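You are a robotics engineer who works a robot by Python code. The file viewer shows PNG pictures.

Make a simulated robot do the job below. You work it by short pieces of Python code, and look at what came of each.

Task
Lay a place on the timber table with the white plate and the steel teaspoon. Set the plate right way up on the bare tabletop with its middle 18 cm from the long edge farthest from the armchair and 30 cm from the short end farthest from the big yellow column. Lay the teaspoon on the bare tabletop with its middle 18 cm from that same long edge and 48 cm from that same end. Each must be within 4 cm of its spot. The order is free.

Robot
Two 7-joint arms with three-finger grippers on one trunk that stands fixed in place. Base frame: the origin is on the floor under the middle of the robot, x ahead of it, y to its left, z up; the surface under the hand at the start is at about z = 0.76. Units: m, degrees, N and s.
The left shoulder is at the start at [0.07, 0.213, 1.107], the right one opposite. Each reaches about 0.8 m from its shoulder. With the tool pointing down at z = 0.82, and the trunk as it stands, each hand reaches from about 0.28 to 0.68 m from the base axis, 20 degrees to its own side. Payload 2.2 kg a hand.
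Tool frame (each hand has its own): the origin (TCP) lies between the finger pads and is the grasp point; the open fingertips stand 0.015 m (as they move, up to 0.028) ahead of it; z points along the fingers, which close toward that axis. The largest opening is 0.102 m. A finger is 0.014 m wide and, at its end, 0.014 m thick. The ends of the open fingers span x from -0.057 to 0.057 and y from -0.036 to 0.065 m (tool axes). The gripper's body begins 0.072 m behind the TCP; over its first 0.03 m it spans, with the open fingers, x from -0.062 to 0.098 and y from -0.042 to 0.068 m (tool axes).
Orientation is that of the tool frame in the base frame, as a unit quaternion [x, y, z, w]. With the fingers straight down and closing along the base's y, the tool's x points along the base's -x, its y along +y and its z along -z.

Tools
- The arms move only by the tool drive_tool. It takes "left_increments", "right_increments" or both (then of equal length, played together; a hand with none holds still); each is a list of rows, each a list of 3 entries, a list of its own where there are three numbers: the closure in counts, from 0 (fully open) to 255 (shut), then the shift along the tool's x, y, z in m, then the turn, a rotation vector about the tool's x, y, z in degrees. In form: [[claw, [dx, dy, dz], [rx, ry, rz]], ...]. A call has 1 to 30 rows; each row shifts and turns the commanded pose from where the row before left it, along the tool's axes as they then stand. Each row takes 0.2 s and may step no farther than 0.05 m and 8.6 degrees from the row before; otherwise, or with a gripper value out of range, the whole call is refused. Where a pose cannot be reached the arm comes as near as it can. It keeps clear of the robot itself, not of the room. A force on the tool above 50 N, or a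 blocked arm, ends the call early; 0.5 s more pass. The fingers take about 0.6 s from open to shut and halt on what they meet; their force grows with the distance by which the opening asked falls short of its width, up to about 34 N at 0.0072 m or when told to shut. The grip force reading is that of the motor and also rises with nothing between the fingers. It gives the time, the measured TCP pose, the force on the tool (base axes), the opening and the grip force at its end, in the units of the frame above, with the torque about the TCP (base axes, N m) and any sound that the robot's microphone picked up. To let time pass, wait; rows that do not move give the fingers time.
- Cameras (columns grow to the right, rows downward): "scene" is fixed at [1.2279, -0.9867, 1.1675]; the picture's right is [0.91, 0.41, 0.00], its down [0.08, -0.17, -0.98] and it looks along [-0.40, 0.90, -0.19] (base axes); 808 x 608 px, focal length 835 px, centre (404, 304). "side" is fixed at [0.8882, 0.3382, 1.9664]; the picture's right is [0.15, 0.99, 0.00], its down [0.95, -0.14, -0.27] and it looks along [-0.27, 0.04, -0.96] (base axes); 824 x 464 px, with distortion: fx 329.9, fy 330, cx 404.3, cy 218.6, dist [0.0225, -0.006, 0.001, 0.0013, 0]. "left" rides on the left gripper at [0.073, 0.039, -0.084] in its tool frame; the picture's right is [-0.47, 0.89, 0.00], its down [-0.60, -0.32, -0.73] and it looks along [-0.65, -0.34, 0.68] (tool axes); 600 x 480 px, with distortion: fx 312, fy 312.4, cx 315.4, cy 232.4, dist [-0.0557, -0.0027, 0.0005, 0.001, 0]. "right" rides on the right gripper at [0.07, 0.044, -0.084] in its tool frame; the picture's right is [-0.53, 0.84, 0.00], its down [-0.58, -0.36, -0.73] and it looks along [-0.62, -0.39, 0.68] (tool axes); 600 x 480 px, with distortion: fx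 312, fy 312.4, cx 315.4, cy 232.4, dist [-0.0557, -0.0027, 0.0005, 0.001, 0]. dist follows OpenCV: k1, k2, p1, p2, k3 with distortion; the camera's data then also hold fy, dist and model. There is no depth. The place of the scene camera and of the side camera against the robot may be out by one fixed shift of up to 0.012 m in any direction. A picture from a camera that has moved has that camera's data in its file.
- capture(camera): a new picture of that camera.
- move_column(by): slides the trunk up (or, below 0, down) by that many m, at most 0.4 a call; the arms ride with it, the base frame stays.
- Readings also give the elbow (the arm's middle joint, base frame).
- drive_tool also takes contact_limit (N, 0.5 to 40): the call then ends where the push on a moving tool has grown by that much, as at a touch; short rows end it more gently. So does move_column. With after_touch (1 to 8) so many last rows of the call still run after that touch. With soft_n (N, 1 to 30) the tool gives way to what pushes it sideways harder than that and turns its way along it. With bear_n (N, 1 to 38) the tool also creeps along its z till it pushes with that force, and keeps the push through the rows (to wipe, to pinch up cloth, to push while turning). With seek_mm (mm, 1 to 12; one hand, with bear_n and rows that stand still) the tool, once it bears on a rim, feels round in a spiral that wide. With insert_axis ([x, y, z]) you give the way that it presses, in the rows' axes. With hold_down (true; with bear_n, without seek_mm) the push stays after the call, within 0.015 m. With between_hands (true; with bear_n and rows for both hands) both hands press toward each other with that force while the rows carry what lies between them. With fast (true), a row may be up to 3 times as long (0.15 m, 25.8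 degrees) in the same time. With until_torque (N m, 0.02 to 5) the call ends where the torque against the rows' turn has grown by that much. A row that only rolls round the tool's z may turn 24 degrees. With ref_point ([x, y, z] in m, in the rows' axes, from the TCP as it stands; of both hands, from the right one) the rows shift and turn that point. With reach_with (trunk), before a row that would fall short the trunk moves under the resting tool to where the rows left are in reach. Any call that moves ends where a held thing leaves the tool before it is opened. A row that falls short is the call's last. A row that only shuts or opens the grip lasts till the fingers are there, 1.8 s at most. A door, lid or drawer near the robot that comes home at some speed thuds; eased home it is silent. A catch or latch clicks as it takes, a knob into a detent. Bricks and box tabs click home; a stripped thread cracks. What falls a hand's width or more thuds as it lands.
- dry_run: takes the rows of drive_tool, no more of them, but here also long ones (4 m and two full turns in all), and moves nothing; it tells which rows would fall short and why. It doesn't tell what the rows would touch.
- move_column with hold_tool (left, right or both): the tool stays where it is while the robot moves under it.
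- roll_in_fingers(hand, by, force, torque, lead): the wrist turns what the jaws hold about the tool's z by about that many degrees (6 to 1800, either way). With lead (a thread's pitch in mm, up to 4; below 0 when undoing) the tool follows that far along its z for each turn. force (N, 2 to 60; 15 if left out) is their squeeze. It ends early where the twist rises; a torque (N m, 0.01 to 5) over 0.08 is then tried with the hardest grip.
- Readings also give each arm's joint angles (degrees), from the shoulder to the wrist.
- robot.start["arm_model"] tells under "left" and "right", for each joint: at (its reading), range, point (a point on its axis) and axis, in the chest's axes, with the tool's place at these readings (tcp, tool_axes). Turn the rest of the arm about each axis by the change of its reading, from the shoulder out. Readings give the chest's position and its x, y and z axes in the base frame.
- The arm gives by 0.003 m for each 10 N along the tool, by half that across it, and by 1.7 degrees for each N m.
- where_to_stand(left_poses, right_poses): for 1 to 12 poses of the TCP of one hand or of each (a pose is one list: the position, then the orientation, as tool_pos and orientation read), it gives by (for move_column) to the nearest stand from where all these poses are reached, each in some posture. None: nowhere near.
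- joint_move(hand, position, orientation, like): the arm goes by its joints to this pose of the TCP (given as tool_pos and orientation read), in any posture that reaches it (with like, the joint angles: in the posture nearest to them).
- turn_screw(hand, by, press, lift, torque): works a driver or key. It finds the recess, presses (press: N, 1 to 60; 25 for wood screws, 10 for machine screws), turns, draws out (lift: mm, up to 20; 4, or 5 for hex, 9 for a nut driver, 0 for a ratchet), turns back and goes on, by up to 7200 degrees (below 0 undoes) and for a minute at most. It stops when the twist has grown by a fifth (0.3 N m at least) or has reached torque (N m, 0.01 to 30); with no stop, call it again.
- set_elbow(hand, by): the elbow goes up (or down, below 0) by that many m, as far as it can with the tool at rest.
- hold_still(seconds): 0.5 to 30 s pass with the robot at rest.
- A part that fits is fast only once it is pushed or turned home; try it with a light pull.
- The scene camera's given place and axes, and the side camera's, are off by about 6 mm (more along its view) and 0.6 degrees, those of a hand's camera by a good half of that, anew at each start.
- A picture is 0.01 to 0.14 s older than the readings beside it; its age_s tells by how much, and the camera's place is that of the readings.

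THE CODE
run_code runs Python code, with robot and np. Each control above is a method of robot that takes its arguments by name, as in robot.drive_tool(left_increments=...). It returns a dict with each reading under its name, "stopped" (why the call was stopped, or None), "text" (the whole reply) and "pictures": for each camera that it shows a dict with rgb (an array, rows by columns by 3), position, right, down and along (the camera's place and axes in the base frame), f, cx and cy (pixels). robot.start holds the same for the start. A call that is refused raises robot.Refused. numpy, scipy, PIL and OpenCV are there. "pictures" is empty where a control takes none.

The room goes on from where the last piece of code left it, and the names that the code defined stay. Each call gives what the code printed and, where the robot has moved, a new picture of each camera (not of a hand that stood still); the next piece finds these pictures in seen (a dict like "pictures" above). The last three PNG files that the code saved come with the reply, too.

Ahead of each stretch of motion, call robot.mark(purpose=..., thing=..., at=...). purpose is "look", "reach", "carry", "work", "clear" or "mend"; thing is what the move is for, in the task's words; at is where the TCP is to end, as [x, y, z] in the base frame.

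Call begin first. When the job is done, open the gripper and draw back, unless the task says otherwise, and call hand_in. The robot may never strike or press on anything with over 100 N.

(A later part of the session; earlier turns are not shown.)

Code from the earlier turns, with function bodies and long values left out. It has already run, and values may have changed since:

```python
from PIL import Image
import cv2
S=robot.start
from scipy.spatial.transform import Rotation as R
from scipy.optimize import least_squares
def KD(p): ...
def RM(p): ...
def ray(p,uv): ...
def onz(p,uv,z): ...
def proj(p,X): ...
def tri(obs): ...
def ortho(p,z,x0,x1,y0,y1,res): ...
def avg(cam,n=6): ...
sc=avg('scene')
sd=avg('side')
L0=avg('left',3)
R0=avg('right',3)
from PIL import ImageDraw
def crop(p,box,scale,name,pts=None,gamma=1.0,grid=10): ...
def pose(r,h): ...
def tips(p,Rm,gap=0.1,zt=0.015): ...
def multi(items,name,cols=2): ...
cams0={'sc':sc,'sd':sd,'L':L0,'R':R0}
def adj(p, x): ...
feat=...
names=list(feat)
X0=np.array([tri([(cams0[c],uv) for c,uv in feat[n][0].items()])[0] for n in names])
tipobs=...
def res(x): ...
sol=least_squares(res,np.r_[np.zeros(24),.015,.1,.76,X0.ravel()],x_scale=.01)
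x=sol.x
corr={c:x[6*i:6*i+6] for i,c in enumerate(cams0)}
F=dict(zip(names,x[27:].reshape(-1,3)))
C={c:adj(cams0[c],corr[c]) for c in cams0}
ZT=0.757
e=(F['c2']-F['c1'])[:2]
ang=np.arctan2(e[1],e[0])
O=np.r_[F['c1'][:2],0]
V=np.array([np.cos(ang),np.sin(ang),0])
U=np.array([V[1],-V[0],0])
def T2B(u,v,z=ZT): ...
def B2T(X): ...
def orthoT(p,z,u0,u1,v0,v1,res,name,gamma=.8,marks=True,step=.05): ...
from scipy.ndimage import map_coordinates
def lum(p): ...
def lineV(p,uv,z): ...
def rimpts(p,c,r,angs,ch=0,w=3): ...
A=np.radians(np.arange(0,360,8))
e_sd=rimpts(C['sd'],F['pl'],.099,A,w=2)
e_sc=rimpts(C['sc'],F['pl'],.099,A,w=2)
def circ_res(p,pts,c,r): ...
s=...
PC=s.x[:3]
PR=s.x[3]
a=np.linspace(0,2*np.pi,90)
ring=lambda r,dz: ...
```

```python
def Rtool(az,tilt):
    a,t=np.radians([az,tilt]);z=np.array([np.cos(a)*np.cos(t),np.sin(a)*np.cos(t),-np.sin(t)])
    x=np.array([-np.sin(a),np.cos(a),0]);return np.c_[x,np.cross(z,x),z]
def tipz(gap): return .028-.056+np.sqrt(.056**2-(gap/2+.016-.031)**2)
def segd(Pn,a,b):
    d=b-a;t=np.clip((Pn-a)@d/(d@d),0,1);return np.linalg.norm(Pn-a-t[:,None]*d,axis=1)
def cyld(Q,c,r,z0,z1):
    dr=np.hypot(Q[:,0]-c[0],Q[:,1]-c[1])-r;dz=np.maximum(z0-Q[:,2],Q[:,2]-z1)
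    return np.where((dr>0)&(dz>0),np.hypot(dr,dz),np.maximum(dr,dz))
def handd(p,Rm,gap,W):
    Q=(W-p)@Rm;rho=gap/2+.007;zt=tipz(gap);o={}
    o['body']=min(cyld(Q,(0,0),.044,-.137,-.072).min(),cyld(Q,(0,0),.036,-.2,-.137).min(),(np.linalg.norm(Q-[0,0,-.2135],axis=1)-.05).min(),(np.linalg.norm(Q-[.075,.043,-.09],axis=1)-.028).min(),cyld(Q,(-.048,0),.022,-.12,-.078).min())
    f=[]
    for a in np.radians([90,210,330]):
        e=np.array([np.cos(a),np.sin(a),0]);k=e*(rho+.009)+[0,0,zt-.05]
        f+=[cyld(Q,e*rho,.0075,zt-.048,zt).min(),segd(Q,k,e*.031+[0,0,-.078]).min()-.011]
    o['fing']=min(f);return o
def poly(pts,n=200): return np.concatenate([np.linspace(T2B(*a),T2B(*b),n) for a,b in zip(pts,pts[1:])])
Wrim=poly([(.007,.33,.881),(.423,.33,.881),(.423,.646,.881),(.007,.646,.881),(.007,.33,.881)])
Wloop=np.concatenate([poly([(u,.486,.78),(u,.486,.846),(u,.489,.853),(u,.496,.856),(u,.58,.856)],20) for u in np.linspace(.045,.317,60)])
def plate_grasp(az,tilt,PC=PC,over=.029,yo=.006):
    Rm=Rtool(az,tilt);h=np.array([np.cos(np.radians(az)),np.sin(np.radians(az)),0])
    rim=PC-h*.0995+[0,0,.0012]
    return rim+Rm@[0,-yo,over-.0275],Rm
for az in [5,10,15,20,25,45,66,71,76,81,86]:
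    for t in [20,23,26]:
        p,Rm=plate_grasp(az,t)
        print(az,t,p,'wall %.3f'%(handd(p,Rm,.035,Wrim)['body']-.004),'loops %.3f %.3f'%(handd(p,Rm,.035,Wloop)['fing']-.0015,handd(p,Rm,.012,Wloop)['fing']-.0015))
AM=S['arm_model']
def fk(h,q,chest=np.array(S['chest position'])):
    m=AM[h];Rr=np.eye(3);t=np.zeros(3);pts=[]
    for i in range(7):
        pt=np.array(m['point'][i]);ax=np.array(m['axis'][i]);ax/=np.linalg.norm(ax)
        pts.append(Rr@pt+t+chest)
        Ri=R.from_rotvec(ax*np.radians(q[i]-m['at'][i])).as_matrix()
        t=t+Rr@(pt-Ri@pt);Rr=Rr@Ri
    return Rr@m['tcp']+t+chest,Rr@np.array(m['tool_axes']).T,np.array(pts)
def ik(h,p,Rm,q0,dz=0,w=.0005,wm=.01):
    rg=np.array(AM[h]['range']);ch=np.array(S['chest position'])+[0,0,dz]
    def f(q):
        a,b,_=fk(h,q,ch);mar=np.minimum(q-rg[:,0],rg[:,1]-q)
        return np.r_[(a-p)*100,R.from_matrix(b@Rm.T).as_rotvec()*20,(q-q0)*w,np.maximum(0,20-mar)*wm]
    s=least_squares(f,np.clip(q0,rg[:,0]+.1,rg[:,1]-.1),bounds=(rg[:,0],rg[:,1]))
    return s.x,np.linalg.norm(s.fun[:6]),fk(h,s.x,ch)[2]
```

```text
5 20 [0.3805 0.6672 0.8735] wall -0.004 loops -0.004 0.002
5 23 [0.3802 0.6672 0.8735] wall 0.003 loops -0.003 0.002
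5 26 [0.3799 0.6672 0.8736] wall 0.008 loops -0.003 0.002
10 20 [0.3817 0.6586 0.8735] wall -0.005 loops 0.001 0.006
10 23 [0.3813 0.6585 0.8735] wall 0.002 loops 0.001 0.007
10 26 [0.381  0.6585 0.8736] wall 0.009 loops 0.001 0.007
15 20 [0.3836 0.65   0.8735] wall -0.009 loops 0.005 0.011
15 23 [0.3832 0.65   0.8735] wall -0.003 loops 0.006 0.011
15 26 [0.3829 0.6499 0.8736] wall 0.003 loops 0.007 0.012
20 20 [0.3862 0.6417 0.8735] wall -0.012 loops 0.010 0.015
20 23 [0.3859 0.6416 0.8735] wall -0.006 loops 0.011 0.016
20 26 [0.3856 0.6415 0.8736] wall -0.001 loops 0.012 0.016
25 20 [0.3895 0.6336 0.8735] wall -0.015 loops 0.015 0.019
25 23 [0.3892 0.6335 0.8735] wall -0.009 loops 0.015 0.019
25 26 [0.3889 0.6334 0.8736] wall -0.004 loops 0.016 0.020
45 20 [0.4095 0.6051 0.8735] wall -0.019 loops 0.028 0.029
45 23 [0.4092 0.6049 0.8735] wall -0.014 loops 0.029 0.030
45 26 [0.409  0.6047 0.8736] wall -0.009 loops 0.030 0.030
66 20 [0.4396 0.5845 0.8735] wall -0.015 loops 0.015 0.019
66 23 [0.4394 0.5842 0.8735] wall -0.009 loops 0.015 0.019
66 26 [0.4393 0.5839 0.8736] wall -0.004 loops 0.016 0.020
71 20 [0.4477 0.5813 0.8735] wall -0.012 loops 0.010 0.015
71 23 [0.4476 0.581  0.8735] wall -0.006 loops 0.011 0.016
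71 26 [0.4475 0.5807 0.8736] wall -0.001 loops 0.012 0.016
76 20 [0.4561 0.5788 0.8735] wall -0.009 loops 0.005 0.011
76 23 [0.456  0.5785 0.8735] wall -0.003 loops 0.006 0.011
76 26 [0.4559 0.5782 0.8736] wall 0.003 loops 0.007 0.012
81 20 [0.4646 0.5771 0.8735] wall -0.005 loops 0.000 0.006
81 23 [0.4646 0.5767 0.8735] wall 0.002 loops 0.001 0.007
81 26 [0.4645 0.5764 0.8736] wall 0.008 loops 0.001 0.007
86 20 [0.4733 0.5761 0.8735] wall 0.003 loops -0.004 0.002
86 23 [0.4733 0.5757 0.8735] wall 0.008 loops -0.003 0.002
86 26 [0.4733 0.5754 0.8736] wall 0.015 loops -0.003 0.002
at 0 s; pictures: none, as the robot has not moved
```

```python
qL=np.array(S['left_joint angles']);qR=np.array(S['right_joint angles'])
def skewg(az,tilt,sk,up=0,PC=PC,over=.029):
    p,Rm=plate_grasp(az,tilt,PC,over);k=p+Rm@[0,0,.018]
    R2=Rm@R.from_euler('y',sk,degrees=True).as_matrix()
    return k-R2@[0,0,.018]+[0,0,up],R2
for az,sk in [(71,10),(71,15),(74,10),(76,10),(20,-10),(20,-15),(17,-10),(15,-10)]:
    for t in [24,27,30]:
        p,Rm=skewg(az,t,sk,.003)
        print(az,sk,t,p,'wall %.3f'%(handd(p,Rm,.035,Wrim)['body']-.004),'loops %.3f %.3f'%(handd(p,Rm,.035,Wloop)['fing']-.0015,handd(p,Rm,.012,Wloop)['fing']-.0015))
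PT=T2B(.30,.176,ZT+.027)
from scipy.spatial.transform import Slerp
def follow(h,q,p0,R0_,p1,R1,n=10,dz=0):
    sl=Slerp([0,1],R.from_matrix([R0_,R1]));m=0
    for s in np.linspace(0,1,n+1)[1:]:
        q,e,pts=ik(h,p0+(p1-p0)*s,sl(s).as_matrix(),q,dz);m=max(m,e)
    return q,m,pts
pL,RL=pose(S,'left')
for dz in [0,.12]:
  for az in [12,79]:
    p,Rm=plate_grasp(az,26)
    q,e,pts=follow('left',qL,pL,RL,p,Rm,8,dz);print('dz',dz,'grasp',az,q.round(0),round(e,3),pts[3])
    for az2 in ([-45,-20,12] if az==12 else [12,45,79]):
        p2,R2=plate_grasp(az2,26,PT)
        q2,e,pts=follow('left',q,p,Rm,p2,R2,6,dz);print('    place',az2,q2.round(0),round(e,3),pts[3],pts[5])
```

```text
71 10 24 [0.4506 0.5801 0.8764] wall 0.003 loops 0.009 0.015
71 10 27 [0.4505 0.5798 0.8765] wall 0.009 loops 0.010 0.015
71 10 30 [0.4504 0.5795 0.8765] wall 0.015 loops 0.010 0.016
71 15 24 [0.4521 0.5799 0.8763] wall 0.006 loops 0.007 0.014
71 15 27 [0.452  0.5796 0.8763] wall 0.012 loops 0.008 0.015
71 15 30 [0.4519 0.5793 0.8764] wall 0.018 loops 0.009 0.015
74 10 24 [0.4556 0.5787 0.8764] wall 0.006 loops 0.006 0.013
74 10 27 [0.4555 0.5784 0.8765] wall 0.012 loops 0.007 0.013
74 10 30 [0.4555 0.578  0.8765] wall 0.018 loops 0.008 0.014
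76 10 24 [0.459  0.5779 0.8764] wall 0.008 loops 0.004 0.011
76 10 27 [0.459  0.5776 0.8765] wall 0.015 loops 0.005 0.011
76 10 30 [0.4589 0.5772 0.8765] wall 0.020 loops 0.006 0.012
20 -10 24 [0.3849 0.6446 0.8764] wall 0.003 loops 0.009 0.015
20 -10 27 [0.3846 0.6445 0.8765] wall 0.009 loops 0.009 0.015
20 -10 30 [0.3843 0.6444 0.8765] wall 0.015 loops 0.010 0.016
20 -15 24 [0.3847 0.6461 0.8763] wall 0.006 loops 0.007 0.014
20 -15 27 [0.3844 0.646  0.8763] wall 0.012 loops 0.008 0.015
20 -15 30 [0.3841 0.6459 0.8764] wall 0.018 loops 0.009 0.015
17 -10 24 [0.3834 0.6496 0.8764] wall 0.006 loops 0.006 0.013
17 -10 27 [0.3831 0.6495 0.8765] wall 0.012 loops 0.007 0.013
17 -10 30 [0.3828 0.6494 0.8765] wall 0.018 loops 0.008 0.014
15 -10 24 [0.3826 0.653  0.8764] wall 0.008 loops 0.004 0.011
15 -10 27 [0.3823 0.6529 0.8765] wall 0.015 loops 0.005 0.011
15 -10 30 [0.382  0.6528 0.8765] wall 0.021 loops 0.006 0.012
dz 0 grasp 12 [  83.  113. -114.   92.   27.    9.  -29.] 0.004 [-0.0209  0.5017  1.1062]
    place -45 [  60.  108. -127.  104.   21.   49.  -66.] 0.0 [0.     0.5068 1.1277] [0.1106 0.5405 0.8727]
    place -20 [  38.  105. -127.  124.   73.   54. -113.] 0.0 [0.0232 0.5102 1.1413] [0.0425 0.4336 0.8727]
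    place 12 [  10.   79. -111.  142.  -69.  -95.   33.] 0.005 [0.0758 0.5043 1.0235] [0.0313 0.2727 0.8727]
dz 0 grasp 79 [-59. 131.  11. 100.  47. -77.  54.] 0.005 [0.2583 0.4377 1.1872]
    place 12 [-14.  80. -86. 142. -70. -91.  32.] 0.512 [0.0541 0.5049 1.0273] [0.0313 0.2727 0.8727]
    place 45 [-66. 147.  21. 144.  49. -81.  77.] 14.073 [0.3185 0.3686 1.1878] [0.2634 0.1986 0.9724]
    place 79 [-66. 147.  34. 142.  71. -88.  95.] 12.008 [0.3202 0.3638 1.1919] [0.283  0.1622 1.0012]
dz 0.12 grasp 12 [  37.   90. -101.   75.  -92.  -37.  106.] 0.005 [0.082  0.5149 1.2034]
    place -45 [  26.   80. -114.   79. -132.  -63.   93.] 0.0 [0.0958 0.5051 1.15  ] [0.1106 0.5405 0.8727]
    place -20 [  19.   78. -117.  100.  -96.  -68.   66.] 0.0 [0.0868 0.5029 1.1403] [0.0425 0.4336 0.8727]
    place 12 [  13.   62. -114.  115.  -62.  -95.   46.] 0.0 [0.0974 0.4667 1.0634] [0.0313 0.2726 0.8727]
dz 0.12 grasp 79 [-66. 138.   0.  98.  46. -57.  70.] 5.415 [0.2875 0.4153 1.2919]
    place 12 [-44.  55. -42. 115. -79. -65.  35.] 6.304 [-0.0464  0.4481  1.0765] [0.0313 0.2726 0.8727]
    place 45 [-27.  29. -48. 113. -65. -92.  18.] 11.454 [-0.0364  0.3418  0.9749] [0.1106 0.1265 0.8727]
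    place 79 [-66. 147.  19. 137.  58. -66.  95.] 18.365 [0.3181 0.3696 1.3072] [0.2909 0.2121 1.0774]
at 0 s; pictures: none, as the robot has not moved
```

```python
def Rdown(azx):
    a=np.radians(azx);x=np.array([np.cos(a),np.sin(a),0]);z=np.array([0,0,-1.]);return np.c_[x,np.cross(z,x),z]
def pq(p,Rm): return [float(v) for v in np.r_[p,R.from_matrix(Rm).as_quat()]]
pR,RR=pose(S,'right')
sp=np.array([.584,-.025,.786]);st=T2B(.48,.176,.786)
for h,q0,p0,R0_ in [('right',qR,pR,RR),('left',qL,pL,RL)]:
  for dz in [0,-.06,-.1]:
    for a in [119,-61]:
        q,e,pts=follow(h,q0,p0,R0_,sp,Rdown(a),5,dz);q2,e2,pts2=follow(h,q,sp,Rdown(a),st,Rdown(a-73.5),5,dz)
        print(h,dz,a,q.round(0),round(e,2),q2.round(0),round(e2,2))
print(robot.where_to_stand(right_poses=[pq(sp,Rdown(119)),pq(st,Rdown(45.5))])['text'])
print(robot.where_to_stand(left_poses=[pq(sp,Rdown(119)),pq(st,Rdown(45.5))])['text'])
def rows_from(p,Rm,path):
    rows=[]
    for c,p2,R2 in path:
        rows.append([int(round(c)),[float(v) for v in Rm.T@(p2-p)],[float(v) for v in R.from_matrix(Rm.T@R2).as_rotvec(degrees=True)]]);p,Rm=p2,R2
    return rows
def bez(ps,s):
    ps=[np.array(p,float) for p in ps]
    while len(ps)>1: ps=[a+(b-a)*s for a,b in zip(ps,ps[1:])]
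    return ps[0]
sm=lambda s:(lambda t:t*t*(3-2*t))(np.clip(s,0,1))
def curve(ps,R0_,R1,c0,c1,n,r0=0,r1=1,g0=0,g1=1):
    sl=Slerp([0,1],R.from_matrix([R0_,R1]))
    return [(c0+(c1-c0)*np.clip((s-g0)/(g1-g0),0,1),bez(ps,sm(s)),sl(sm((s-r0)/(r1-r0))).as_matrix()) for s in np.linspace(0,1,n+1)[1:]]
def chk(rows): return max(np.linalg.norm(r[1]) for r in rows),max(np.linalg.norm(r[2]) for r in rows)
cnt=lambda gap:255*(1-gap/.102)
pg,Rg=skewg(18.5,26.5,-11,.003)
pre=pg-Rg[:,2]*.058+[0,0,.006]
path=curve([pL,pL+[-.01,.16,.02],pre+[-.05,-.02,.10],pre],RL,Rg,0,cnt(.036),22,0,.88,.3,.7)
rows=rows_from(pL,RL,path);print(chk(rows),pre)
print([round(min(handd(p,Rm,.102*(1-c/255),Wrim).values())-.004,3) for c,p,Rm in path])
print(robot.dry_run(left_increments=rows)['text'])
print(B2T(onz(C['sd'],(620,130),0)),B2T(onz(C['sd'],(100,115),0)))
```

```text
right 0 119 [  84.    1. -106.   46.  -83.   75.  -75.] 0.0 [  74.  -23.  -90.   49. -106.   82.   27.] 1.58
right 0 -61 [ 109.    2. -147.   96. -120.   27. -172.] 11.25 [  74.  -23.  -90.   49. -106.   82. -153.] 9.05
right -0.06 119 [  96.    2. -116.   51.  -69.   74.  -74.] 0.0 [ 83. -23. -90.  51. -97.  85.  29.] 1.25
right -0.06 -61 [ 118.    2. -147.  102. -116.   26. -172.] 11.94 [  83.  -23.  -90.   51.  -97.   85. -151.] 9.85
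right -0.1 119 [ 104.   -0. -126.   52.  -55.   73.  -77.] 0.0 [ 89. -23. -90.  52. -91.  87.  29.] 1.17
right -0.1 -61 [ 124.    2. -147.  105. -113.   25. -172.] 12.57 [  89.  -23.  -90.   52.  -91.   87. -151.] 10.58
left 0 119 [-66. 147.  48. 107.  98. -32.   5.] 17.71 [-66. 146.  34. 108. 101. -45. -75.] 13.78
left 0 -61 [-66. 147.  47. 104. 109. -32. 172.] 17.84 [-66. 146.  34. 108. 101. -45. 105.] 13.78
left -0.06 119 [-66. 147.  55. 104. 101. -40.   3.] 15.43 [-60. 141.  40. 111. 105. -55. -78.] 11.45
left -0.06 -61 [-66. 147.  54. 101. 110. -39. 172.] 15.56 [-60. 141.  40. 111. 105. -55. 102.] 11.45
left -0.1 119 [-66. 147.  59. 103. 103. -45.   2.] 14.28 [-56. 139.  43. 111. 108. -61. -79.] 10.31
left -0.1 -61 [-66. 147.  58. 100. 111. -45. 172.] 14.42 [-56. 139.  43. 111. 108. -61. 101.] 10.31
by: None
by: None
(np.float64(0.028161883921977417), np.float64(7.5731947308841905)) [0.332  0.6416 0.9078]
[np.float64(0.22), np.float64(0.218), np.float64(0.216), np.float64(0.212), np.float64(0.209), np.float64(0.206), np.float64(0.199), np.float64(0.184), np.float64(0.16), np.float64(0.136), np.float64(0.115), np.float64(0.097), np.float64(0.085), np.float64(0.077), np.float64(0.071), np.float64(0.064), np.float64(0.051), np.float64(0.04), np.float64(0.03), np.float64(0.022), np.float64(0.018), np.float64(0.016)]
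every row is in reach
[-1.0718  1.0336  0.    ] [ 0.8839 -1.8179 -0.    ]
at 0 s; pictures: scene, side
```

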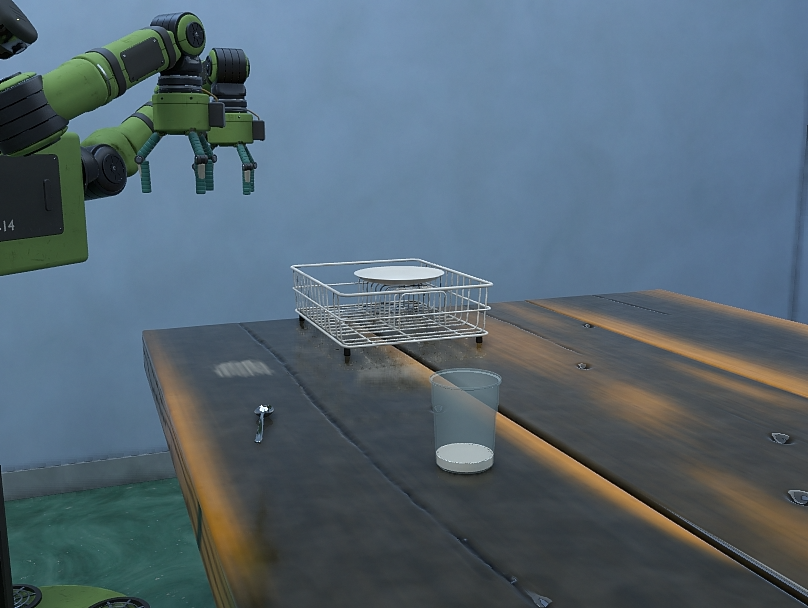

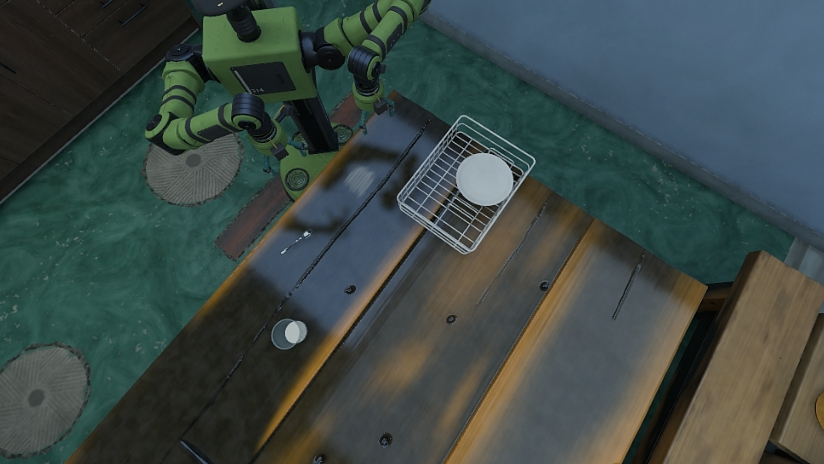

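```python
def Rlean(azx,lean): return Rdown(azx)@R.from_euler('y',lean,degrees=True).as_matrix()
for lean in [0,6,9,12,15]:
    R1=Rlean(119,lean);R2=Rlean(45.5,lean)
    g1=np.array([.584,-.025,.76])-Rdown(119)[:,0]*.005;g2=T2B(.48,.171,.76)
    p1=g1-R1[:,2]*.028;p2=g2-R2[:,2]*.028
    path=[(150,p1+[0,0,.06],R1),(150,p1,R1),(255,p1+[0,0,.05],R1),(255,p2+[0,0,.05],R2),(255,p2,R2)]
    print(lean,R2[:,2],robot.dry_run(right_increments=rows_from(pR,RR,path))['text'],robot.where_to_stand(right_poses=[pq(p1,R1),pq(p2,R2)])['text'])
for az2 in [-35,-25,-15]:
    p2,R2=skewg(az2+11,29,-11,0,PT)
    path=curve([pL,pL+[-.01,.16,.02],pre+[-.05,-.02,.10],pre],RL,Rg,0,cnt(.036),16,0,.88,.3,.7)+[(160,pg,Rg),(255,pg+[-.01,-.01,.08],Rg),(255,np.r_[p2[:2],.95],R2),(255,p2,R2),(100,p2-R2[:,2]*.07,R2),(0,p2-R2[:,2]*.07+[0,0,.08],R2)]
    print(az2,robot.dry_run(left_increments=rows_from(pL,RL,path))['text'])
```

```text
0 [ 0.  0. -1.] right hand would fall short: row 4, 5 (row 4: joint 2 at its end (1 is at the shoulder); short by 0.019 m and 5.0 degrees; no clear posture reaches the last pose from here; it does with the tool turned by [15.0, 0.0, 0.0] degrees about the base axes; with reach_with the robot looks for a place from which the rows are in reach) by: None
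6 [ 0.0733  0.0746 -0.9945] every row is in reach by: -0.1
9 [ 0.1096  0.1116 -0.9877] every row is in reach by: None
12 [ 0.1457  0.1483 -0.9781] every row is in reach by: None
15 [ 0.1814  0.1846 -0.9659] every row is in reach by: None
-35 left hand would fall short: row 19, 20, 21, 22 (row 19: joint 2, 7 at its end (1 is at the shoulder); short by 0.02 m and 3.0 degrees; another posture of the arm reaches the last pose; with reach_with the robot looks for a place from which the rows are in reach)
-25 left hand would fall short: row 19, 20, 21, 22 (row 19: joint 2, 7 at its end (1 is at the shoulder); short by 0.079 m and 8.0 degrees; another posture of the arm reaches the last pose; with reach_with the robot looks for a place from which the rows are in reach)
-15 left hand would fall short: row 19, 20, 21, 22 (row 19: joint 2, 5, 7 at its end (1 is at the shoulder); short by 0.112 m and 7.0 degrees; another posture of the arm reaches the last pose; with reach_with the robot looks for a place from which the rows are in reach)
at 0 s; pictures: scene, side
```

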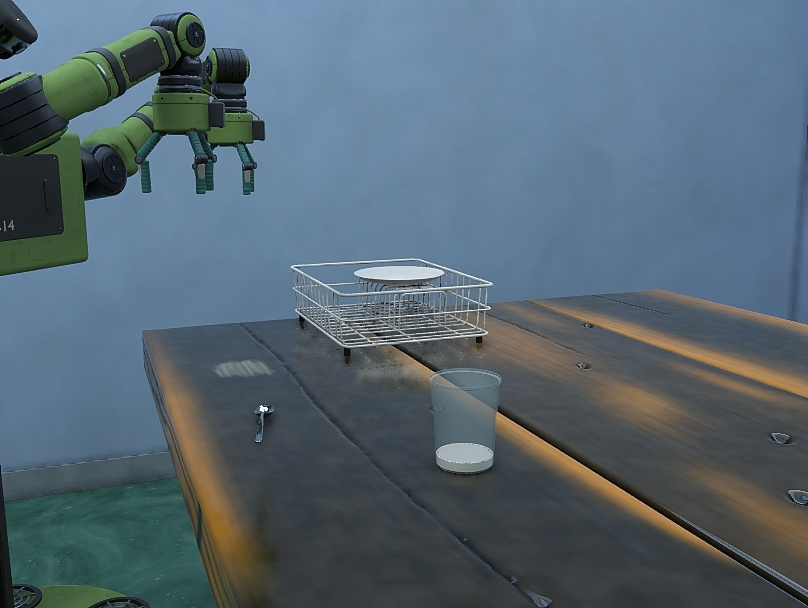

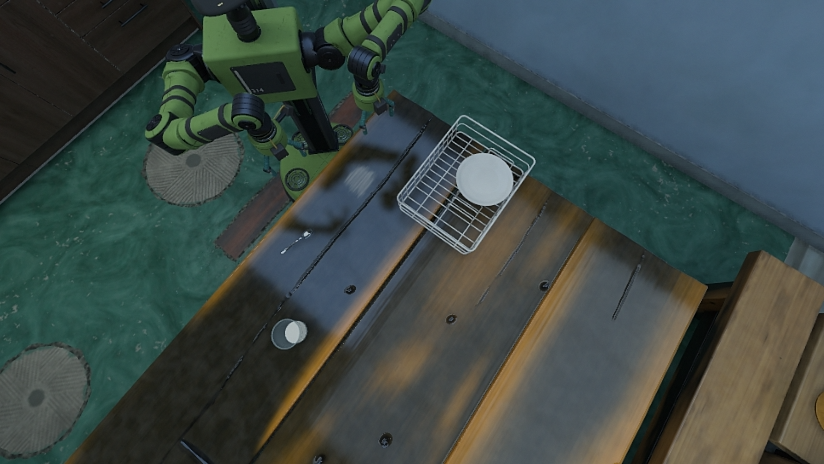

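```python
rng=np.random.default_rng(0)
def swiv(pts):
    s,e,w=pts[1],pts[3],pts[5];d=(w-s)/np.linalg.norm(w-s);a=np.array([0,0,-1.]);a=a-d*(a@d);a/=np.linalg.norm(a);b=np.cross(d,a)
    return np.degrees(np.arctan2((e-s)@b,(e-s)@a))
def sols(h,p,Rm,dz=0,n=60):
    rg=np.array(AM[h]['range']);out=[]
    for _ in range(n):
        q,e,pts=ik(h,p,Rm,rng.uniform(rg[:,0],rg[:,1]),dz,w=1e-4,wm=0)
        if e<.05: out.append((np.sign(q[1]-90),np.sign(q[5]),swiv(pts),q,pts[3]))
    out.sort(key=lambda t:t[:3]);last=None
    for o in out:
        if last is None or np.abs(o[3]-last).max()>10: print('  sw %4.0f'%o[2],o[3].round(0),o[4].round(2));last=o[3]
print('grasp');sols('left',pg,Rg)
for az2 in [-35,-10]:
    p2,R2=skewg(az2+11,29,-11,0,PT);print('place',az2);sols('left',p2,R2)
```

```text
grasp
  sw -171 [139.  57. 126.  90. -76. -64. 125.] [0.18 0.48 1.21]
  sw -152 [122.  49. 126.  90. -65. -76. 130.] [0.23 0.46 1.19]
  sw -127 [103.  40. 121.  90. -49. -92. 140.] [0.29 0.42 1.14]
  sw  -80 [  68.   27.  105.   90.  -10. -109.  170.] [0.31 0.37 1.  ]
  sw  -57 [  51.   24.   95.   90.   12. -108. -172.] [0.27 0.36 0.94]
  sw   10 [   2.   31.   68.   90.   63.  -79. -135.] [0.09 0.39 0.86]
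  sw   32 [ -14.   37.   61.   90.   76.  -64. -129.] [0.03 0.41 0.88]
  sw   66 [ -41.   50.   54.   90.   99.  -39. -127.] [-0.03  0.46  0.96]
  sw  164 [170.  66. 118.  90. -92. -45. 123.] [0.1 0.5 1.2]
  sw -175 [144.  58. 126.  90. 101.  60. -56.] [0.17 0.48 1.21]
  sw -146 [117.  47. 125.  90. 119.  80. -48.] [0.25 0.45 1.18]
  sw -120 [ 98.  37. 120.  90. 136.  95. -37.] [0.3  0.42 1.12]
  sw -104 [ 86.  32. 115.  90. 149. 102. -27.] [0.31 0.4  1.08]
  sw  -87 [ 73.  28. 108.  90. 164. 108. -15.] [0.31 0.38 1.02]
  sw  -52 [  47.   23.   94.   90. -164.  108.   11.] [0.27 0.36 0.93]
  sw  -30 [  31.   24.   84.   90. -145.  101.   26.] [0.21 0.36 0.88]
  sw   32 [ -15.   37.   60.   90. -104.   63.   51.] [0.03 0.42 0.89]
  sw   57 [-33.  46.  55.  90. -88.  46.  54.] [-0.02  0.45  0.94]
  sw   86 [-59.  58.  54.  90. -61.  25.  44.] [-0.04  0.48  1.02]
  sw   92 [-66.  60.  55.  90. -50.  22.  38.] [-0.04  0.49  1.04]
  sw  164 [170.  66. 118.  90.  88.  45. -57.] [0.1 0.5 1.2]
  sw   28 [ 168.  144. -119.   90.   74.  -66. -130.] [0.04 0.41 0.88]
  sw   64 [ 141.  131. -126.   90.   97.  -41. -127.] [-0.03  0.46  0.96]
  sw  138 [  37.  109.  -87.   90. -116.  -27.  130.] [0.03 0.51 1.16]
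  sw  144 [  25.  109.  -80.   90. -109.  -31.  127.] [0.04 0.51 1.18]
  sw   50 [ 152.  136. -124.   90.  -93.   51.   54.] [-0.01  0.44  0.92]
  sw   83 [ 123.  123. -126.   90.  -64.   27.   46.] [-0.04  0.48  1.01]
  sw   99 [ 106.  117. -123.   90.  -35.   18.   27.] [-0.04  0.49  1.06]
  sw  108 [  93.  114. -118.   90.   -7.   16.    4.] [-0.03  0.5   1.09]
  sw  121 [  71.  110. -107.   90.   32.   18.  -28.] [-0.01  0.51  1.12]
  sw  173 [-23. 117. -57.  90.  94.  52. -57.] [0.13 0.49 1.21]
place -35
  sw -170 [ 148.   72.  115.  116. -113.  -64.   81.] [0.12 0.51 1.16]
  sw -159 [ 126.   68.  129.  116. -107.  -73.   78.] [0.16 0.5  1.15]
  sw -122 [  88.   45.  141.  116.  -88. -105.   74.] [0.27 0.44 1.08]
  sw -110 [  79.   38.  139.  116.  -82. -115.   75.] [0.29 0.41 1.04]
  sw   18 [ -15.   -2.   78.  116.   82. -115. -164.] [-0.    0.23  0.81]
  sw   45 [ -35.    5.   63.  116.   95.  -92. -164.] [-0.09  0.26  0.86]
  sw   81 [ -60.   22.   47.  116.  115.  -61. -172.] [-0.15  0.35  0.95]
  sw -178 [170.  74.  99. 116.  61.  58. -95.] [0.08 0.51 1.16]
  sw -170 [149.  73. 114. 116.  67.  63. -99.] [0.11 0.51 1.16]
  sw -110 [  79.   38.  139.  116.   98.  115. -105.] [0.29 0.41 1.04]
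  sw   18 [-15.  -2.  78. 116. -98. 115.  16.] [-0.    0.23  0.81]
  sw   66 [-50.  15.  53. 116. -74.  73.  13.] [-0.14  0.31  0.91]
  sw   89 [-65.  27.  45. 116. -59.  55.   4.] [-0.16  0.37  0.98]
  sw -180 [  -4.  105.  -86.  116. -120.  -56.   86.] [0.08 0.51 1.16]
  sw -164 [ -45.  110.  -56.  116. -109.  -69.   79.] [0.14 0.5  1.15]
  sw -157 [ -57.  113.  -49.  116. -105.  -75.   77.] [0.17 0.5  1.15]
  sw  110 [ 101.  140. -140.  116.  143.  -41.  168.] [-0.14  0.42  1.04]
  sw  125 [  90.  131. -141.  116.  164.  -35.  149.] [-0.11  0.45  1.08]
  sw  159 [  51.  111. -127.  116. -141.  -42.  102.] [-0.01  0.5   1.15]
  sw  171 [  22.  106. -106.  116. -128.  -50.   91.] [0.04 0.51 1.16]
  sw  180 [  -2.  105.  -88.  116. -121.  -56.   86.] [0.07 0.51 1.16]
  sw -177 [-14. 106. -78. 116.  62.  59. -96.] [0.09 0.51 1.16]
  sw   99 [ 108.  147. -138.  116.  -50.   48.   -3.] [-0.15  0.39  1.01]
  sw  112 [ 100.  139. -140.  116.  -35.   40.  -15.] [-0.14  0.42  1.05]
  sw  144 [  73.  119. -137.  116.   17.   36.  -60.] [-0.06  0.49  1.13]
  sw  151 [  65.  115. -134.  116.   27.   38.  -69.] [-0.04  0.49  1.14]
  sw  158 [  53.  111. -128.  116.   38.   41.  -77.] [-0.01  0.5   1.15]
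  sw  171 [  23.  106. -107.  116.   52.   50.  -89.] [0.04 0.51 1.16]
  sw  176 [  8. 105. -95. 116.  57.  53. -92.] [0.06 0.51 1.16]
place -10
  sw -163 [170.  83.  90. 134. -87. -69.  55.] [0.07 0.52 1.12]
  sw -160 [147.  82. 111. 134. -86. -72.  55.] [0.09 0.52 1.11]
  sw -153 [118.  78. 137. 134. -84. -78.  56.] [0.12 0.51 1.11]
  sw -148 [105.  75. 147. 134. -82. -83.  56.] [0.14 0.51 1.1 ]
  sw   43 [ -35.  -23.   66.  134.   83.  -80. -159.] [-0.09  0.12  0.87]
  sw   78 [ -61.   -5.   44.  134.   94.  -47. -158.] [-0.18  0.21  0.94]
  sw -163 [ 168.   82.   92.  134.   93.   69. -125.] [0.07 0.52 1.12]
  sw -161 [ 158.   82.  102.  134.   94.   70. -125.] [0.08 0.52 1.12]
  sw -157 [ 134.   81.  124.  134.   95.   74. -125.] [0.1  0.51 1.11]
  sw -148 [ 105.   75.  147.  134.   98.   83. -124.] [0.14 0.51 1.1 ]
  sw   43 [-35. -23.  66. 134. -97.  80.  21.] [-0.09  0.12  0.87]
  sw   57 [-46. -17.  56. 134. -93.  68.  22.] [-0.13  0.15  0.89]
  sw   81 [-63.  -3.  42. 134. -85.  45.  22.] [-0.19  0.22  0.95]
  sw -179 [  55.  105. -147.  134.  -92.  -54.   55.] [0.   0.51 1.12]
  sw -173 [  42.  101. -137.  134.  -90.  -59.   55.] [0.03 0.51 1.12]
  sw -168 [  21.   99. -118.  134.  -88.  -64.   55.] [0.05 0.52 1.12]
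  sw -162 [-19.  98. -81. 134. -86. -70.  55.] [0.08 0.52 1.12]
  sw -152 [-64. 102. -41. 134. -84. -79.  56.] [0.12 0.51 1.11]
  sw -179 [  55.  105. -147.  134.   88.   54. -125.] [0.   0.51 1.12]
  sw -173 [  41.  101. -135.  134.   90.   59. -125.] [0.03 0.51 1.12]
  sw -169 [  26.   99. -122.  134.   91.   63. -125.] [0.05 0.51 1.12]
  sw -167 [  14.   98. -112.  134.   92.   65. -125.] [0.06 0.52 1.12]
  sw -164 [  -4.   98.  -95.  134.   93.   68. -125.] [0.07 0.52 1.12]
at 0 s; pictures: none, as the robot has not moved
```

```python
def tail(az2):
    p2,R2=skewg(az2+11,29,-11,0,PT)
    return [(160,pg,Rg),(255,pg+[-.01,-.01,.07],Rg),(255,np.r_[p2[:2],.93],R2),(255,p2,R2),(100,p2-R2[:,2]*.07,R2)]
via=pre+[-.02,-.01,.10]
for seed in ([0,112,-68,100,85,42,-56],[25,109,-80,100,71,31,-53],[-20,117,-55,100,94,52,-57]):
    qp,e,_=ik('left',pre,Rg,np.array(seed,float));qv,e2,_=ik('left',via,Rg,qp);print(qp.round(0),qv.round(0),e,e2)
    n=24;path=[]
    for s in np.linspace(0,1,n+1)[1:]:
        t=.5*s+.5*sm(s)
        q=bez([qL,(qL+qv)/2,qv,qp],t);p,Rm,pts=fk('left',q);path.append((cnt(.036)*np.clip((s-.3)/.4,0,1),p,Rm))
    rows=rows_from(pL,RL,path);print(chk(rows))
    print(np.array([np.r_[p,Rm[:,2],min(handd(p,Rm,.102*(1-c/255),Wrim).values())-.004] for c,p,Rm in path[1::2]]).round(3))
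    for az2 in (-35,-20): print(az2,robot.dry_run(left_increments=rows_from(pL,RL,path+tail(az2)))['text'])
```

```text
[  2. 121. -78.  97.  84.  50. -57.] [ 45. 134. -84. 105.  34.  26. -17.] 1.2041539188786288e-05 0.001515109385813617
(np.float64(0.03546325240576186), np.float64(7.656190235926172))
[[ 0.345  0.342  1.073  0.148  0.012 -0.989  0.191]
 [ 0.39   0.385  1.067  0.331  0.067 -0.941  0.172]
 [ 0.427  0.444  1.066  0.511  0.158 -0.845  0.141]
 [ 0.447  0.508  1.068  0.656  0.246 -0.714  0.131]
 [ 0.447  0.563  1.064  0.755  0.288 -0.589  0.149]
 [ 0.432  0.599  1.047  0.82   0.268 -0.506  0.149]
 [ 0.408  0.616  1.021  0.858  0.202 -0.472  0.136]
 [ 0.383  0.62   0.991  0.876  0.123 -0.466  0.104]
 [ 0.362  0.621  0.964  0.884  0.063 -0.462  0.076]
 [ 0.348  0.624  0.943  0.89   0.04  -0.454  0.052]
 [ 0.339  0.632  0.924  0.894  0.057 -0.444  0.033]
 [ 0.332  0.642  0.908  0.894  0.098 -0.438  0.016]]
-35 left hand would fall short: row 27, 28, 29 (row 27: joint 2, 7 at its end (1 is at the shoulder); short by 0.012 m and 1.0 degrees; another posture of the arm reaches the last pose; with reach_with the robot looks for a place from which the rows are in reach)
-20 left hand would fall short: row 27, 28, 29 (row 27: joint 2, 7 at its end (1 is at the shoulder); short by 0.089 m and 7.0 degrees; another posture of the arm reaches the last pose; with reach_with the robot looks for a place from which the rows are in reach)
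[ 26. 119. -87.  97.  71.  37. -53.] [ 48. 134. -85. 105.  28.  25. -12.] 1.0433648755311802e-05 0.001449562723024731
(np.float64(0.03645912196633538), np.float64(7.778679499193548))
[[ 0.346  0.344  1.074  0.156  0.02  -0.988  0.192]
 [ 0.391  0.389  1.071  0.345  0.086 -0.935  0.176]
 [ 0.428  0.451  1.074  0.529  0.187 -0.828  0.145]
 [ 0.446  0.517  1.08   0.672  0.282 -0.684  0.143]
 [ 0.444  0.573  1.08   0.769  0.326 -0.55   0.164]
 [ 0.427  0.609  1.064  0.83   0.307 -0.465  0.164]
 [ 0.403  0.627  1.035  0.867  0.244 -0.435  0.148]
 [ 0.377  0.632  1.002  0.885  0.166 -0.436  0.112]
 [ 0.357  0.632  0.97   0.891  0.103 -0.442  0.08 ]
 [ 0.343  0.632  0.945  0.894  0.072 -0.442  0.053]
 [ 0.336  0.636  0.924  0.896  0.075 -0.439  0.032]
 [ 0.332  0.642  0.908  0.894  0.098 -0.438  0.016]]
-35 left hand would fall short: row 27, 28, 29 (row 27: joint 2, 7 at its end (1 is at the shoulder); short by 0.012 m and 1.0 degrees; another posture of the arm reaches the last pose; with reach_with the robot looks for a place from which the rows are in reach)
-20 left hand would fall short: row 27, 28, 29 (row 27: joint 2, 7 at its end (1 is at the shoulder); short by 0.087 m and 7.0 degrees; another posture of the arm reaches the last pose; with reach_with the robot looks for a place from which the rows are in reach)
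[-17. 124. -71.  97.  94.  61. -57.] [ 42. 134. -84. 105.  39.  27. -21.] 1.522932638050317e-05 0.001566776439242316
(np.float64(0.03486727871224472), np.float64(7.559848385363034))
[[ 0.345  0.341  1.072  0.143  0.007 -0.99   0.191]
 [ 0.389  0.382  1.065  0.321  0.054 -0.945  0.169]
 [ 0.427  0.439  1.061  0.499  0.138 -0.855  0.138]
 [ 0.447  0.502  1.06   0.644  0.222 -0.732  0.122]
 [ 0.449  0.556  1.053  0.746  0.262 -0.613  0.139]
 [ 0.434  0.591  1.036  0.812  0.241 -0.532  0.138]
 [ 0.411  0.608  1.01   0.851  0.175 -0.496  0.126]
 [ 0.386  0.613  0.983  0.869  0.096 -0.485  0.098]
 [ 0.365  0.615  0.96   0.878  0.038 -0.477  0.072]
 [ 0.35   0.62   0.941  0.886  0.022 -0.464  0.051]
 [ 0.34   0.629  0.924  0.892  0.048 -0.449  0.033]
 [ 0.332  0.642  0.908  0.894  0.098 -0.438  0.016]]
-35 left hand would fall short: row 27, 28, 29 (row 27: joint 2, 7 at its end (1 is at the shoulder); short by 0.012 m and 1.0 degrees; another posture of the arm reaches the last pose; with reach_with the robot looks for a place from which the rows are in reach)
-20 left hand would fall short: row 27, 28, 29 (row 27: joint 2, 7 at its end (1 is at the shoulder); short by 0.089 m and 7.0 degrees; another posture of the arm reaches the last pose; with reach_with the robot looks for a place from which the rows are in reach)
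at 0 s; pictures: scene, side
```

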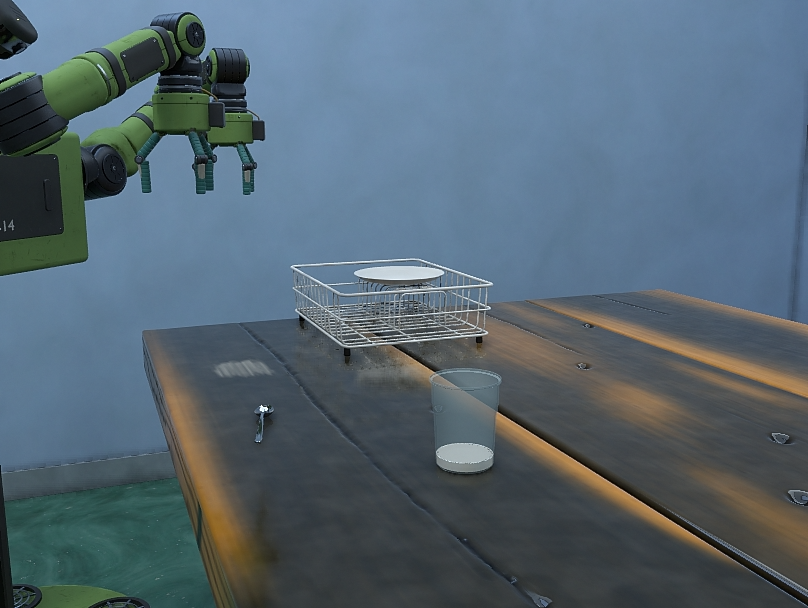

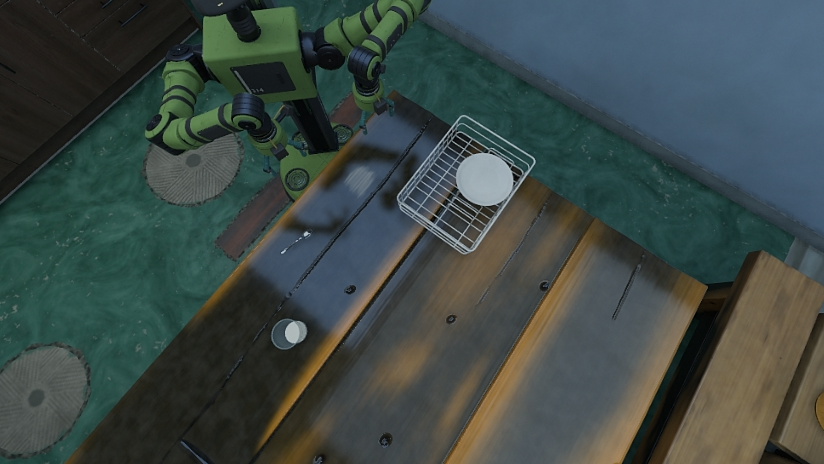

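```python
path0=curve([pL,pL+[.03,.16,.02],pre+[-.03,-.02,.11],pre],RL,Rg,0,cnt(.036),22,0,.88,.3,.7)
print([round(float(min(handd(p,Rm,.102*(1-c/255),Wrim).values()))-.004,3) for c,p,Rm in path0])
for az2 in (-40,-45,-50,-55,-60):
    t=tail(az2)
    print(az2,robot.dry_run(left_increments=rows_from(pL,RL,path0+t))['text'],handd(t[3][1],t[3][2],.1,Wrim))
r=robot.dry_run(left_increments=rows_from(pL,RL,path0));print({k:v for k,v in r.items() if k!='pictures'})
```

```text
[0.22, 0.217, 0.214, 0.21, 0.207, 0.203, 0.197, 0.178, 0.155, 0.133, 0.115, 0.101, 0.092, 0.087, 0.079, 0.071, 0.056, 0.044, 0.032, 0.023, 0.018, 0.016]
-40 left hand would fall short: row 26, 27 (row 26: joint 2, 7 at its end (1 is at the shoulder); short by 0.057 m and 0.0 degrees; another posture of the arm reaches the last pose; with reach_with the robot looks for a place from which the rows are in reach) {'body': np.float64(0.07767234104494684), 'fing': np.float64(0.16185029336528306)}
-45 left hand would fall short: row 26, 27 (row 26: joint 2, 7 at its end (1 is at the shoulder); short by 0.036 m and 0.0 degrees; another posture of the arm reaches the last pose; with reach_with the robot looks for a place from which the rows are in reach) {'body': np.float64(0.06412219528853257), 'fing': np.float64(0.15095716386219254)}
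-50 left hand would fall short: row 26, 27 (row 26: joint 2, 7 at its end (1 is at the shoulder); short by 0.026 m and 0.0 degrees; another posture of the arm reaches the last pose; with reach_with the robot looks for a place from which the rows are in reach) {'body': np.float64(0.05125796816688953), 'fing': np.float64(0.13854424641808133)}
-55 left hand would fall short: row 26, 27 (row 26: joint 2, 7 at its end (1 is at the shoulder); short by 0.02 m and 0.0 degrees; another posture of the arm reaches the last pose; with reach_with the robot looks for a place from which the rows are in reach) {'body': np.float64(0.03926111050419068), 'fing': np.float64(0.12609950401132253)}
-60 left hand would fall short: row 26, 27 (row 26: joint 2, 7 at its end (1 is at the shoulder); short by 0.02 m and 0.0 degrees; another posture of the arm reaches the last pose; with reach_with the robot looks for a place from which the rows are in reach) {'body': np.float64(0.028330541670227003), 'fing': np.float64(0.11448847340221828)}
{'stopped': None, 'text': 'every row is in reach', 'every row is in reach': ''}
at 0 s; pictures: scene, side
```

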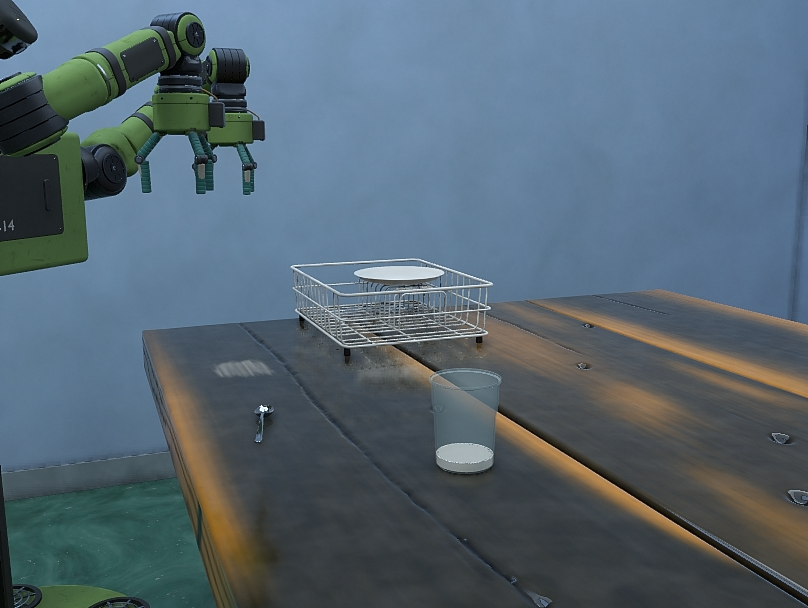

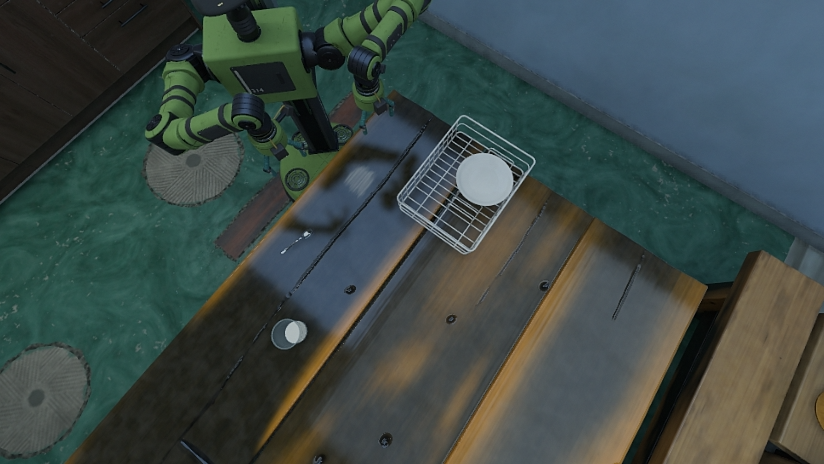

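```python
via=pre+[-.012,-.002,.07]
qv,e,_=ik('left',via,Rg,np.array([45,130,-85,102,38,28,-20.]));print(qv.round(0),e,via)
cl=[]
for s in np.linspace(0,1,15):
    p,Rm,pts=fk('left',qL+(qv-qL)*s);cl.append(np.r_[p,min(handd(p,Rm,.1,Wrim).values()),tips(p,Rm)[:,2].min()])
cl=np.array(cl);print(cl.round(3))
def show(r,h):
    print('stopped',r['stopped'],'t',r['t'])
    for k in ['tool_pos','orientation','ft_force','torque','finger_gap','gripper_force','joint angles','elbow']: print(' ',k,r.get(h+'_'+k))
    print(' ',{k:v for k,v in r.items() if not k.startswith(('left_','right_')) and k not in('text','pictures','stopped','t','chest axes')})
if cl[:,3].min()>.05 and cl[:,4].min()>.92:
    robot.mark(purpose='reach',thing='white plate',at=[float(v) for v in pg])
    r=robot.joint_move(hand='left',position=pq(via,Rg)[:3],orientation=pq(via,Rg)[3:],like=[float(v) for v in qv]);show(r,'left');r1=r
```

```text
[ 49. 129. -88. 102.  32.  25. -19.] 0.0004049179616268381 [0.32   0.6396 0.9778]
[[0.306 0.319 1.082 0.223 1.067]
 [0.343 0.342 1.074 0.196 1.052]
 [0.376 0.371 1.069 0.179 1.04 ]
 [0.403 0.406 1.067 0.172 1.031]
 [0.424 0.444 1.067 0.147 1.025]
 [0.438 0.482 1.069 0.135 1.022]
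 [0.445 0.52  1.071 0.138 1.02 ]
 [0.446 0.555 1.072 0.15  1.019]
 [0.441 0.585 1.072 0.156 1.018]
 [0.431 0.61  1.068 0.158 1.015]
 [0.417 0.629 1.06  0.157 1.009]
 [0.399 0.642 1.047 0.141 0.999]
 [0.376 0.648 1.029 0.117 0.985]
 [0.35  0.647 1.005 0.092 0.966]
 [0.32  0.64  0.978 0.067 0.942]]
stopped None t 3.6
  tool_pos [0.3195, 0.6404, 0.9784]
  orientation [0.536, 0.657, 0.377, 0.372]
  ft_force [0.0, -0.2, -0.2]
  torque [-0.01, -0.02, 0.02]
  finger_gap 0.1001
  gripper_force 0.0
  joint angles [48.3, 128.8, -87.6, 101.5, 33.5, 25.0, -19.9]
  elbow [-0.0561, 0.4694, 1.2166]
  {'trunk travel left (down, up)': [-0.645, 0.295], 'chest position': [0.0001, -0.0005, 1.1062]}
at 4 s; pictures: scene, left, side
```

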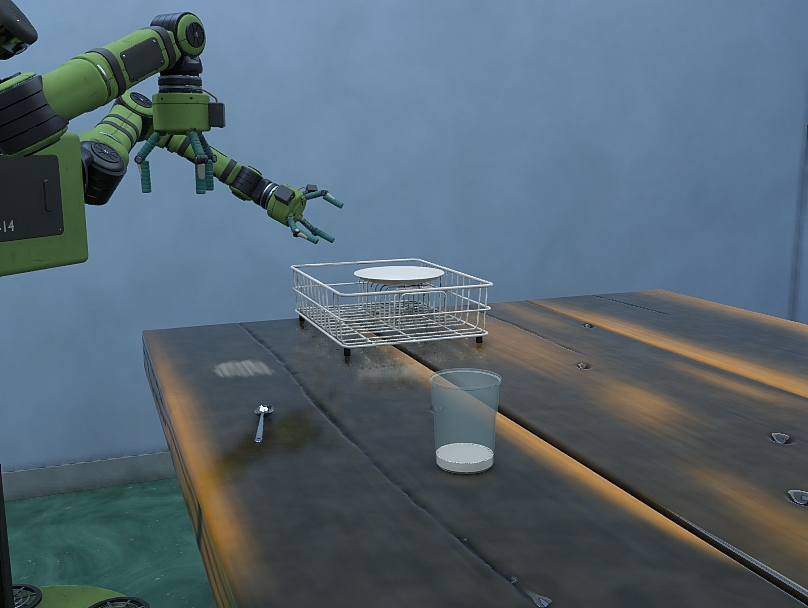

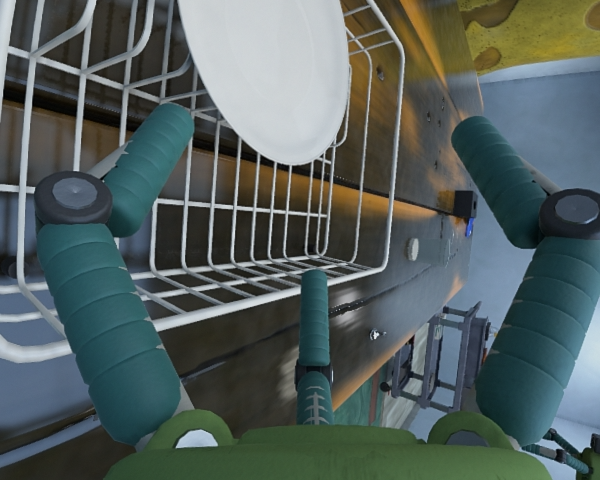

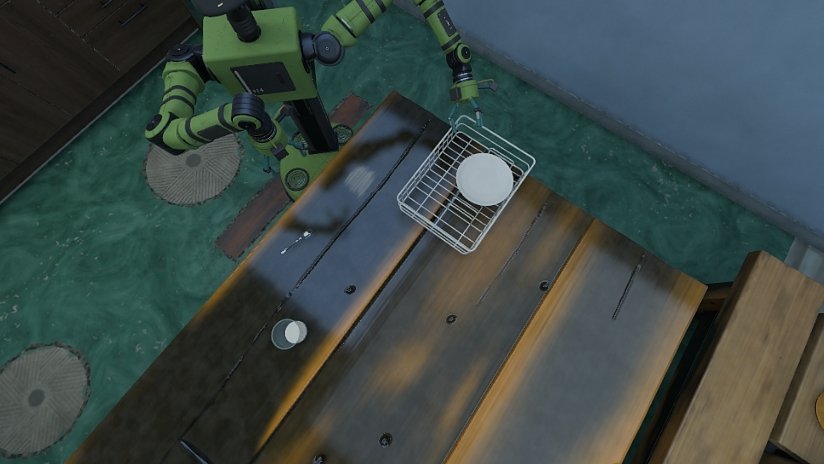

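```python
L1raw=avg('left',5);sc1raw=avg('scene',4);sd1raw=avg('side',4)
L1=adj(L1raw,corr['L']);sc1=adj(sc1raw,corr['sc']);sd1=adj(sd1raw,corr['sd'])
def vis(p,X):
    Xc=(X-p['position'])@RM(p).T;m=(Xc[:,2]>.02)&(np.hypot(Xc[:,0],Xc[:,1])<1.4*Xc[:,2]);return proj(p,X[m])
a=np.linspace(0,2*np.pi,120)
def ring(r,dz,c=None,n=120):
    a=np.linspace(0,2*np.pi,n);return (PC if c is None else c)+np.c_[r*np.cos(a),r*np.sin(a),dz+0*a]
crop(L1,(0,0,450,380),3.2,'a.png',pts=vis(L1,np.r_[ring(.0995,0),Wrim[::3]]),grid=20)
p1_,R1_=pose(r1,'left');T1=tips(p1_,R1_,.102,.0145)
multi([(sc1,(260,170,360,260),8,dict(pts=proj(sc1,T1))),(sd1,(435,70,505,140),10,dict(pts=proj(sd1,T1),gamma=.7))],'b.png')
g=lum(L1)[0:180,170:360];lo,hi=np.percentile(g[20:120,70:150],[0.5,99.5]);print(lo,hi)
Image.fromarray(np.clip((g-lo+8)/(hi-lo+16)*255,0,255).astype(np.uint8)).resize((1140,1080),Image.BICUBIC).save('c.png')
```

```text
217.66666666666666 227.66666666666666
at 4 s; pictures: a.png, b.png, c.png
```

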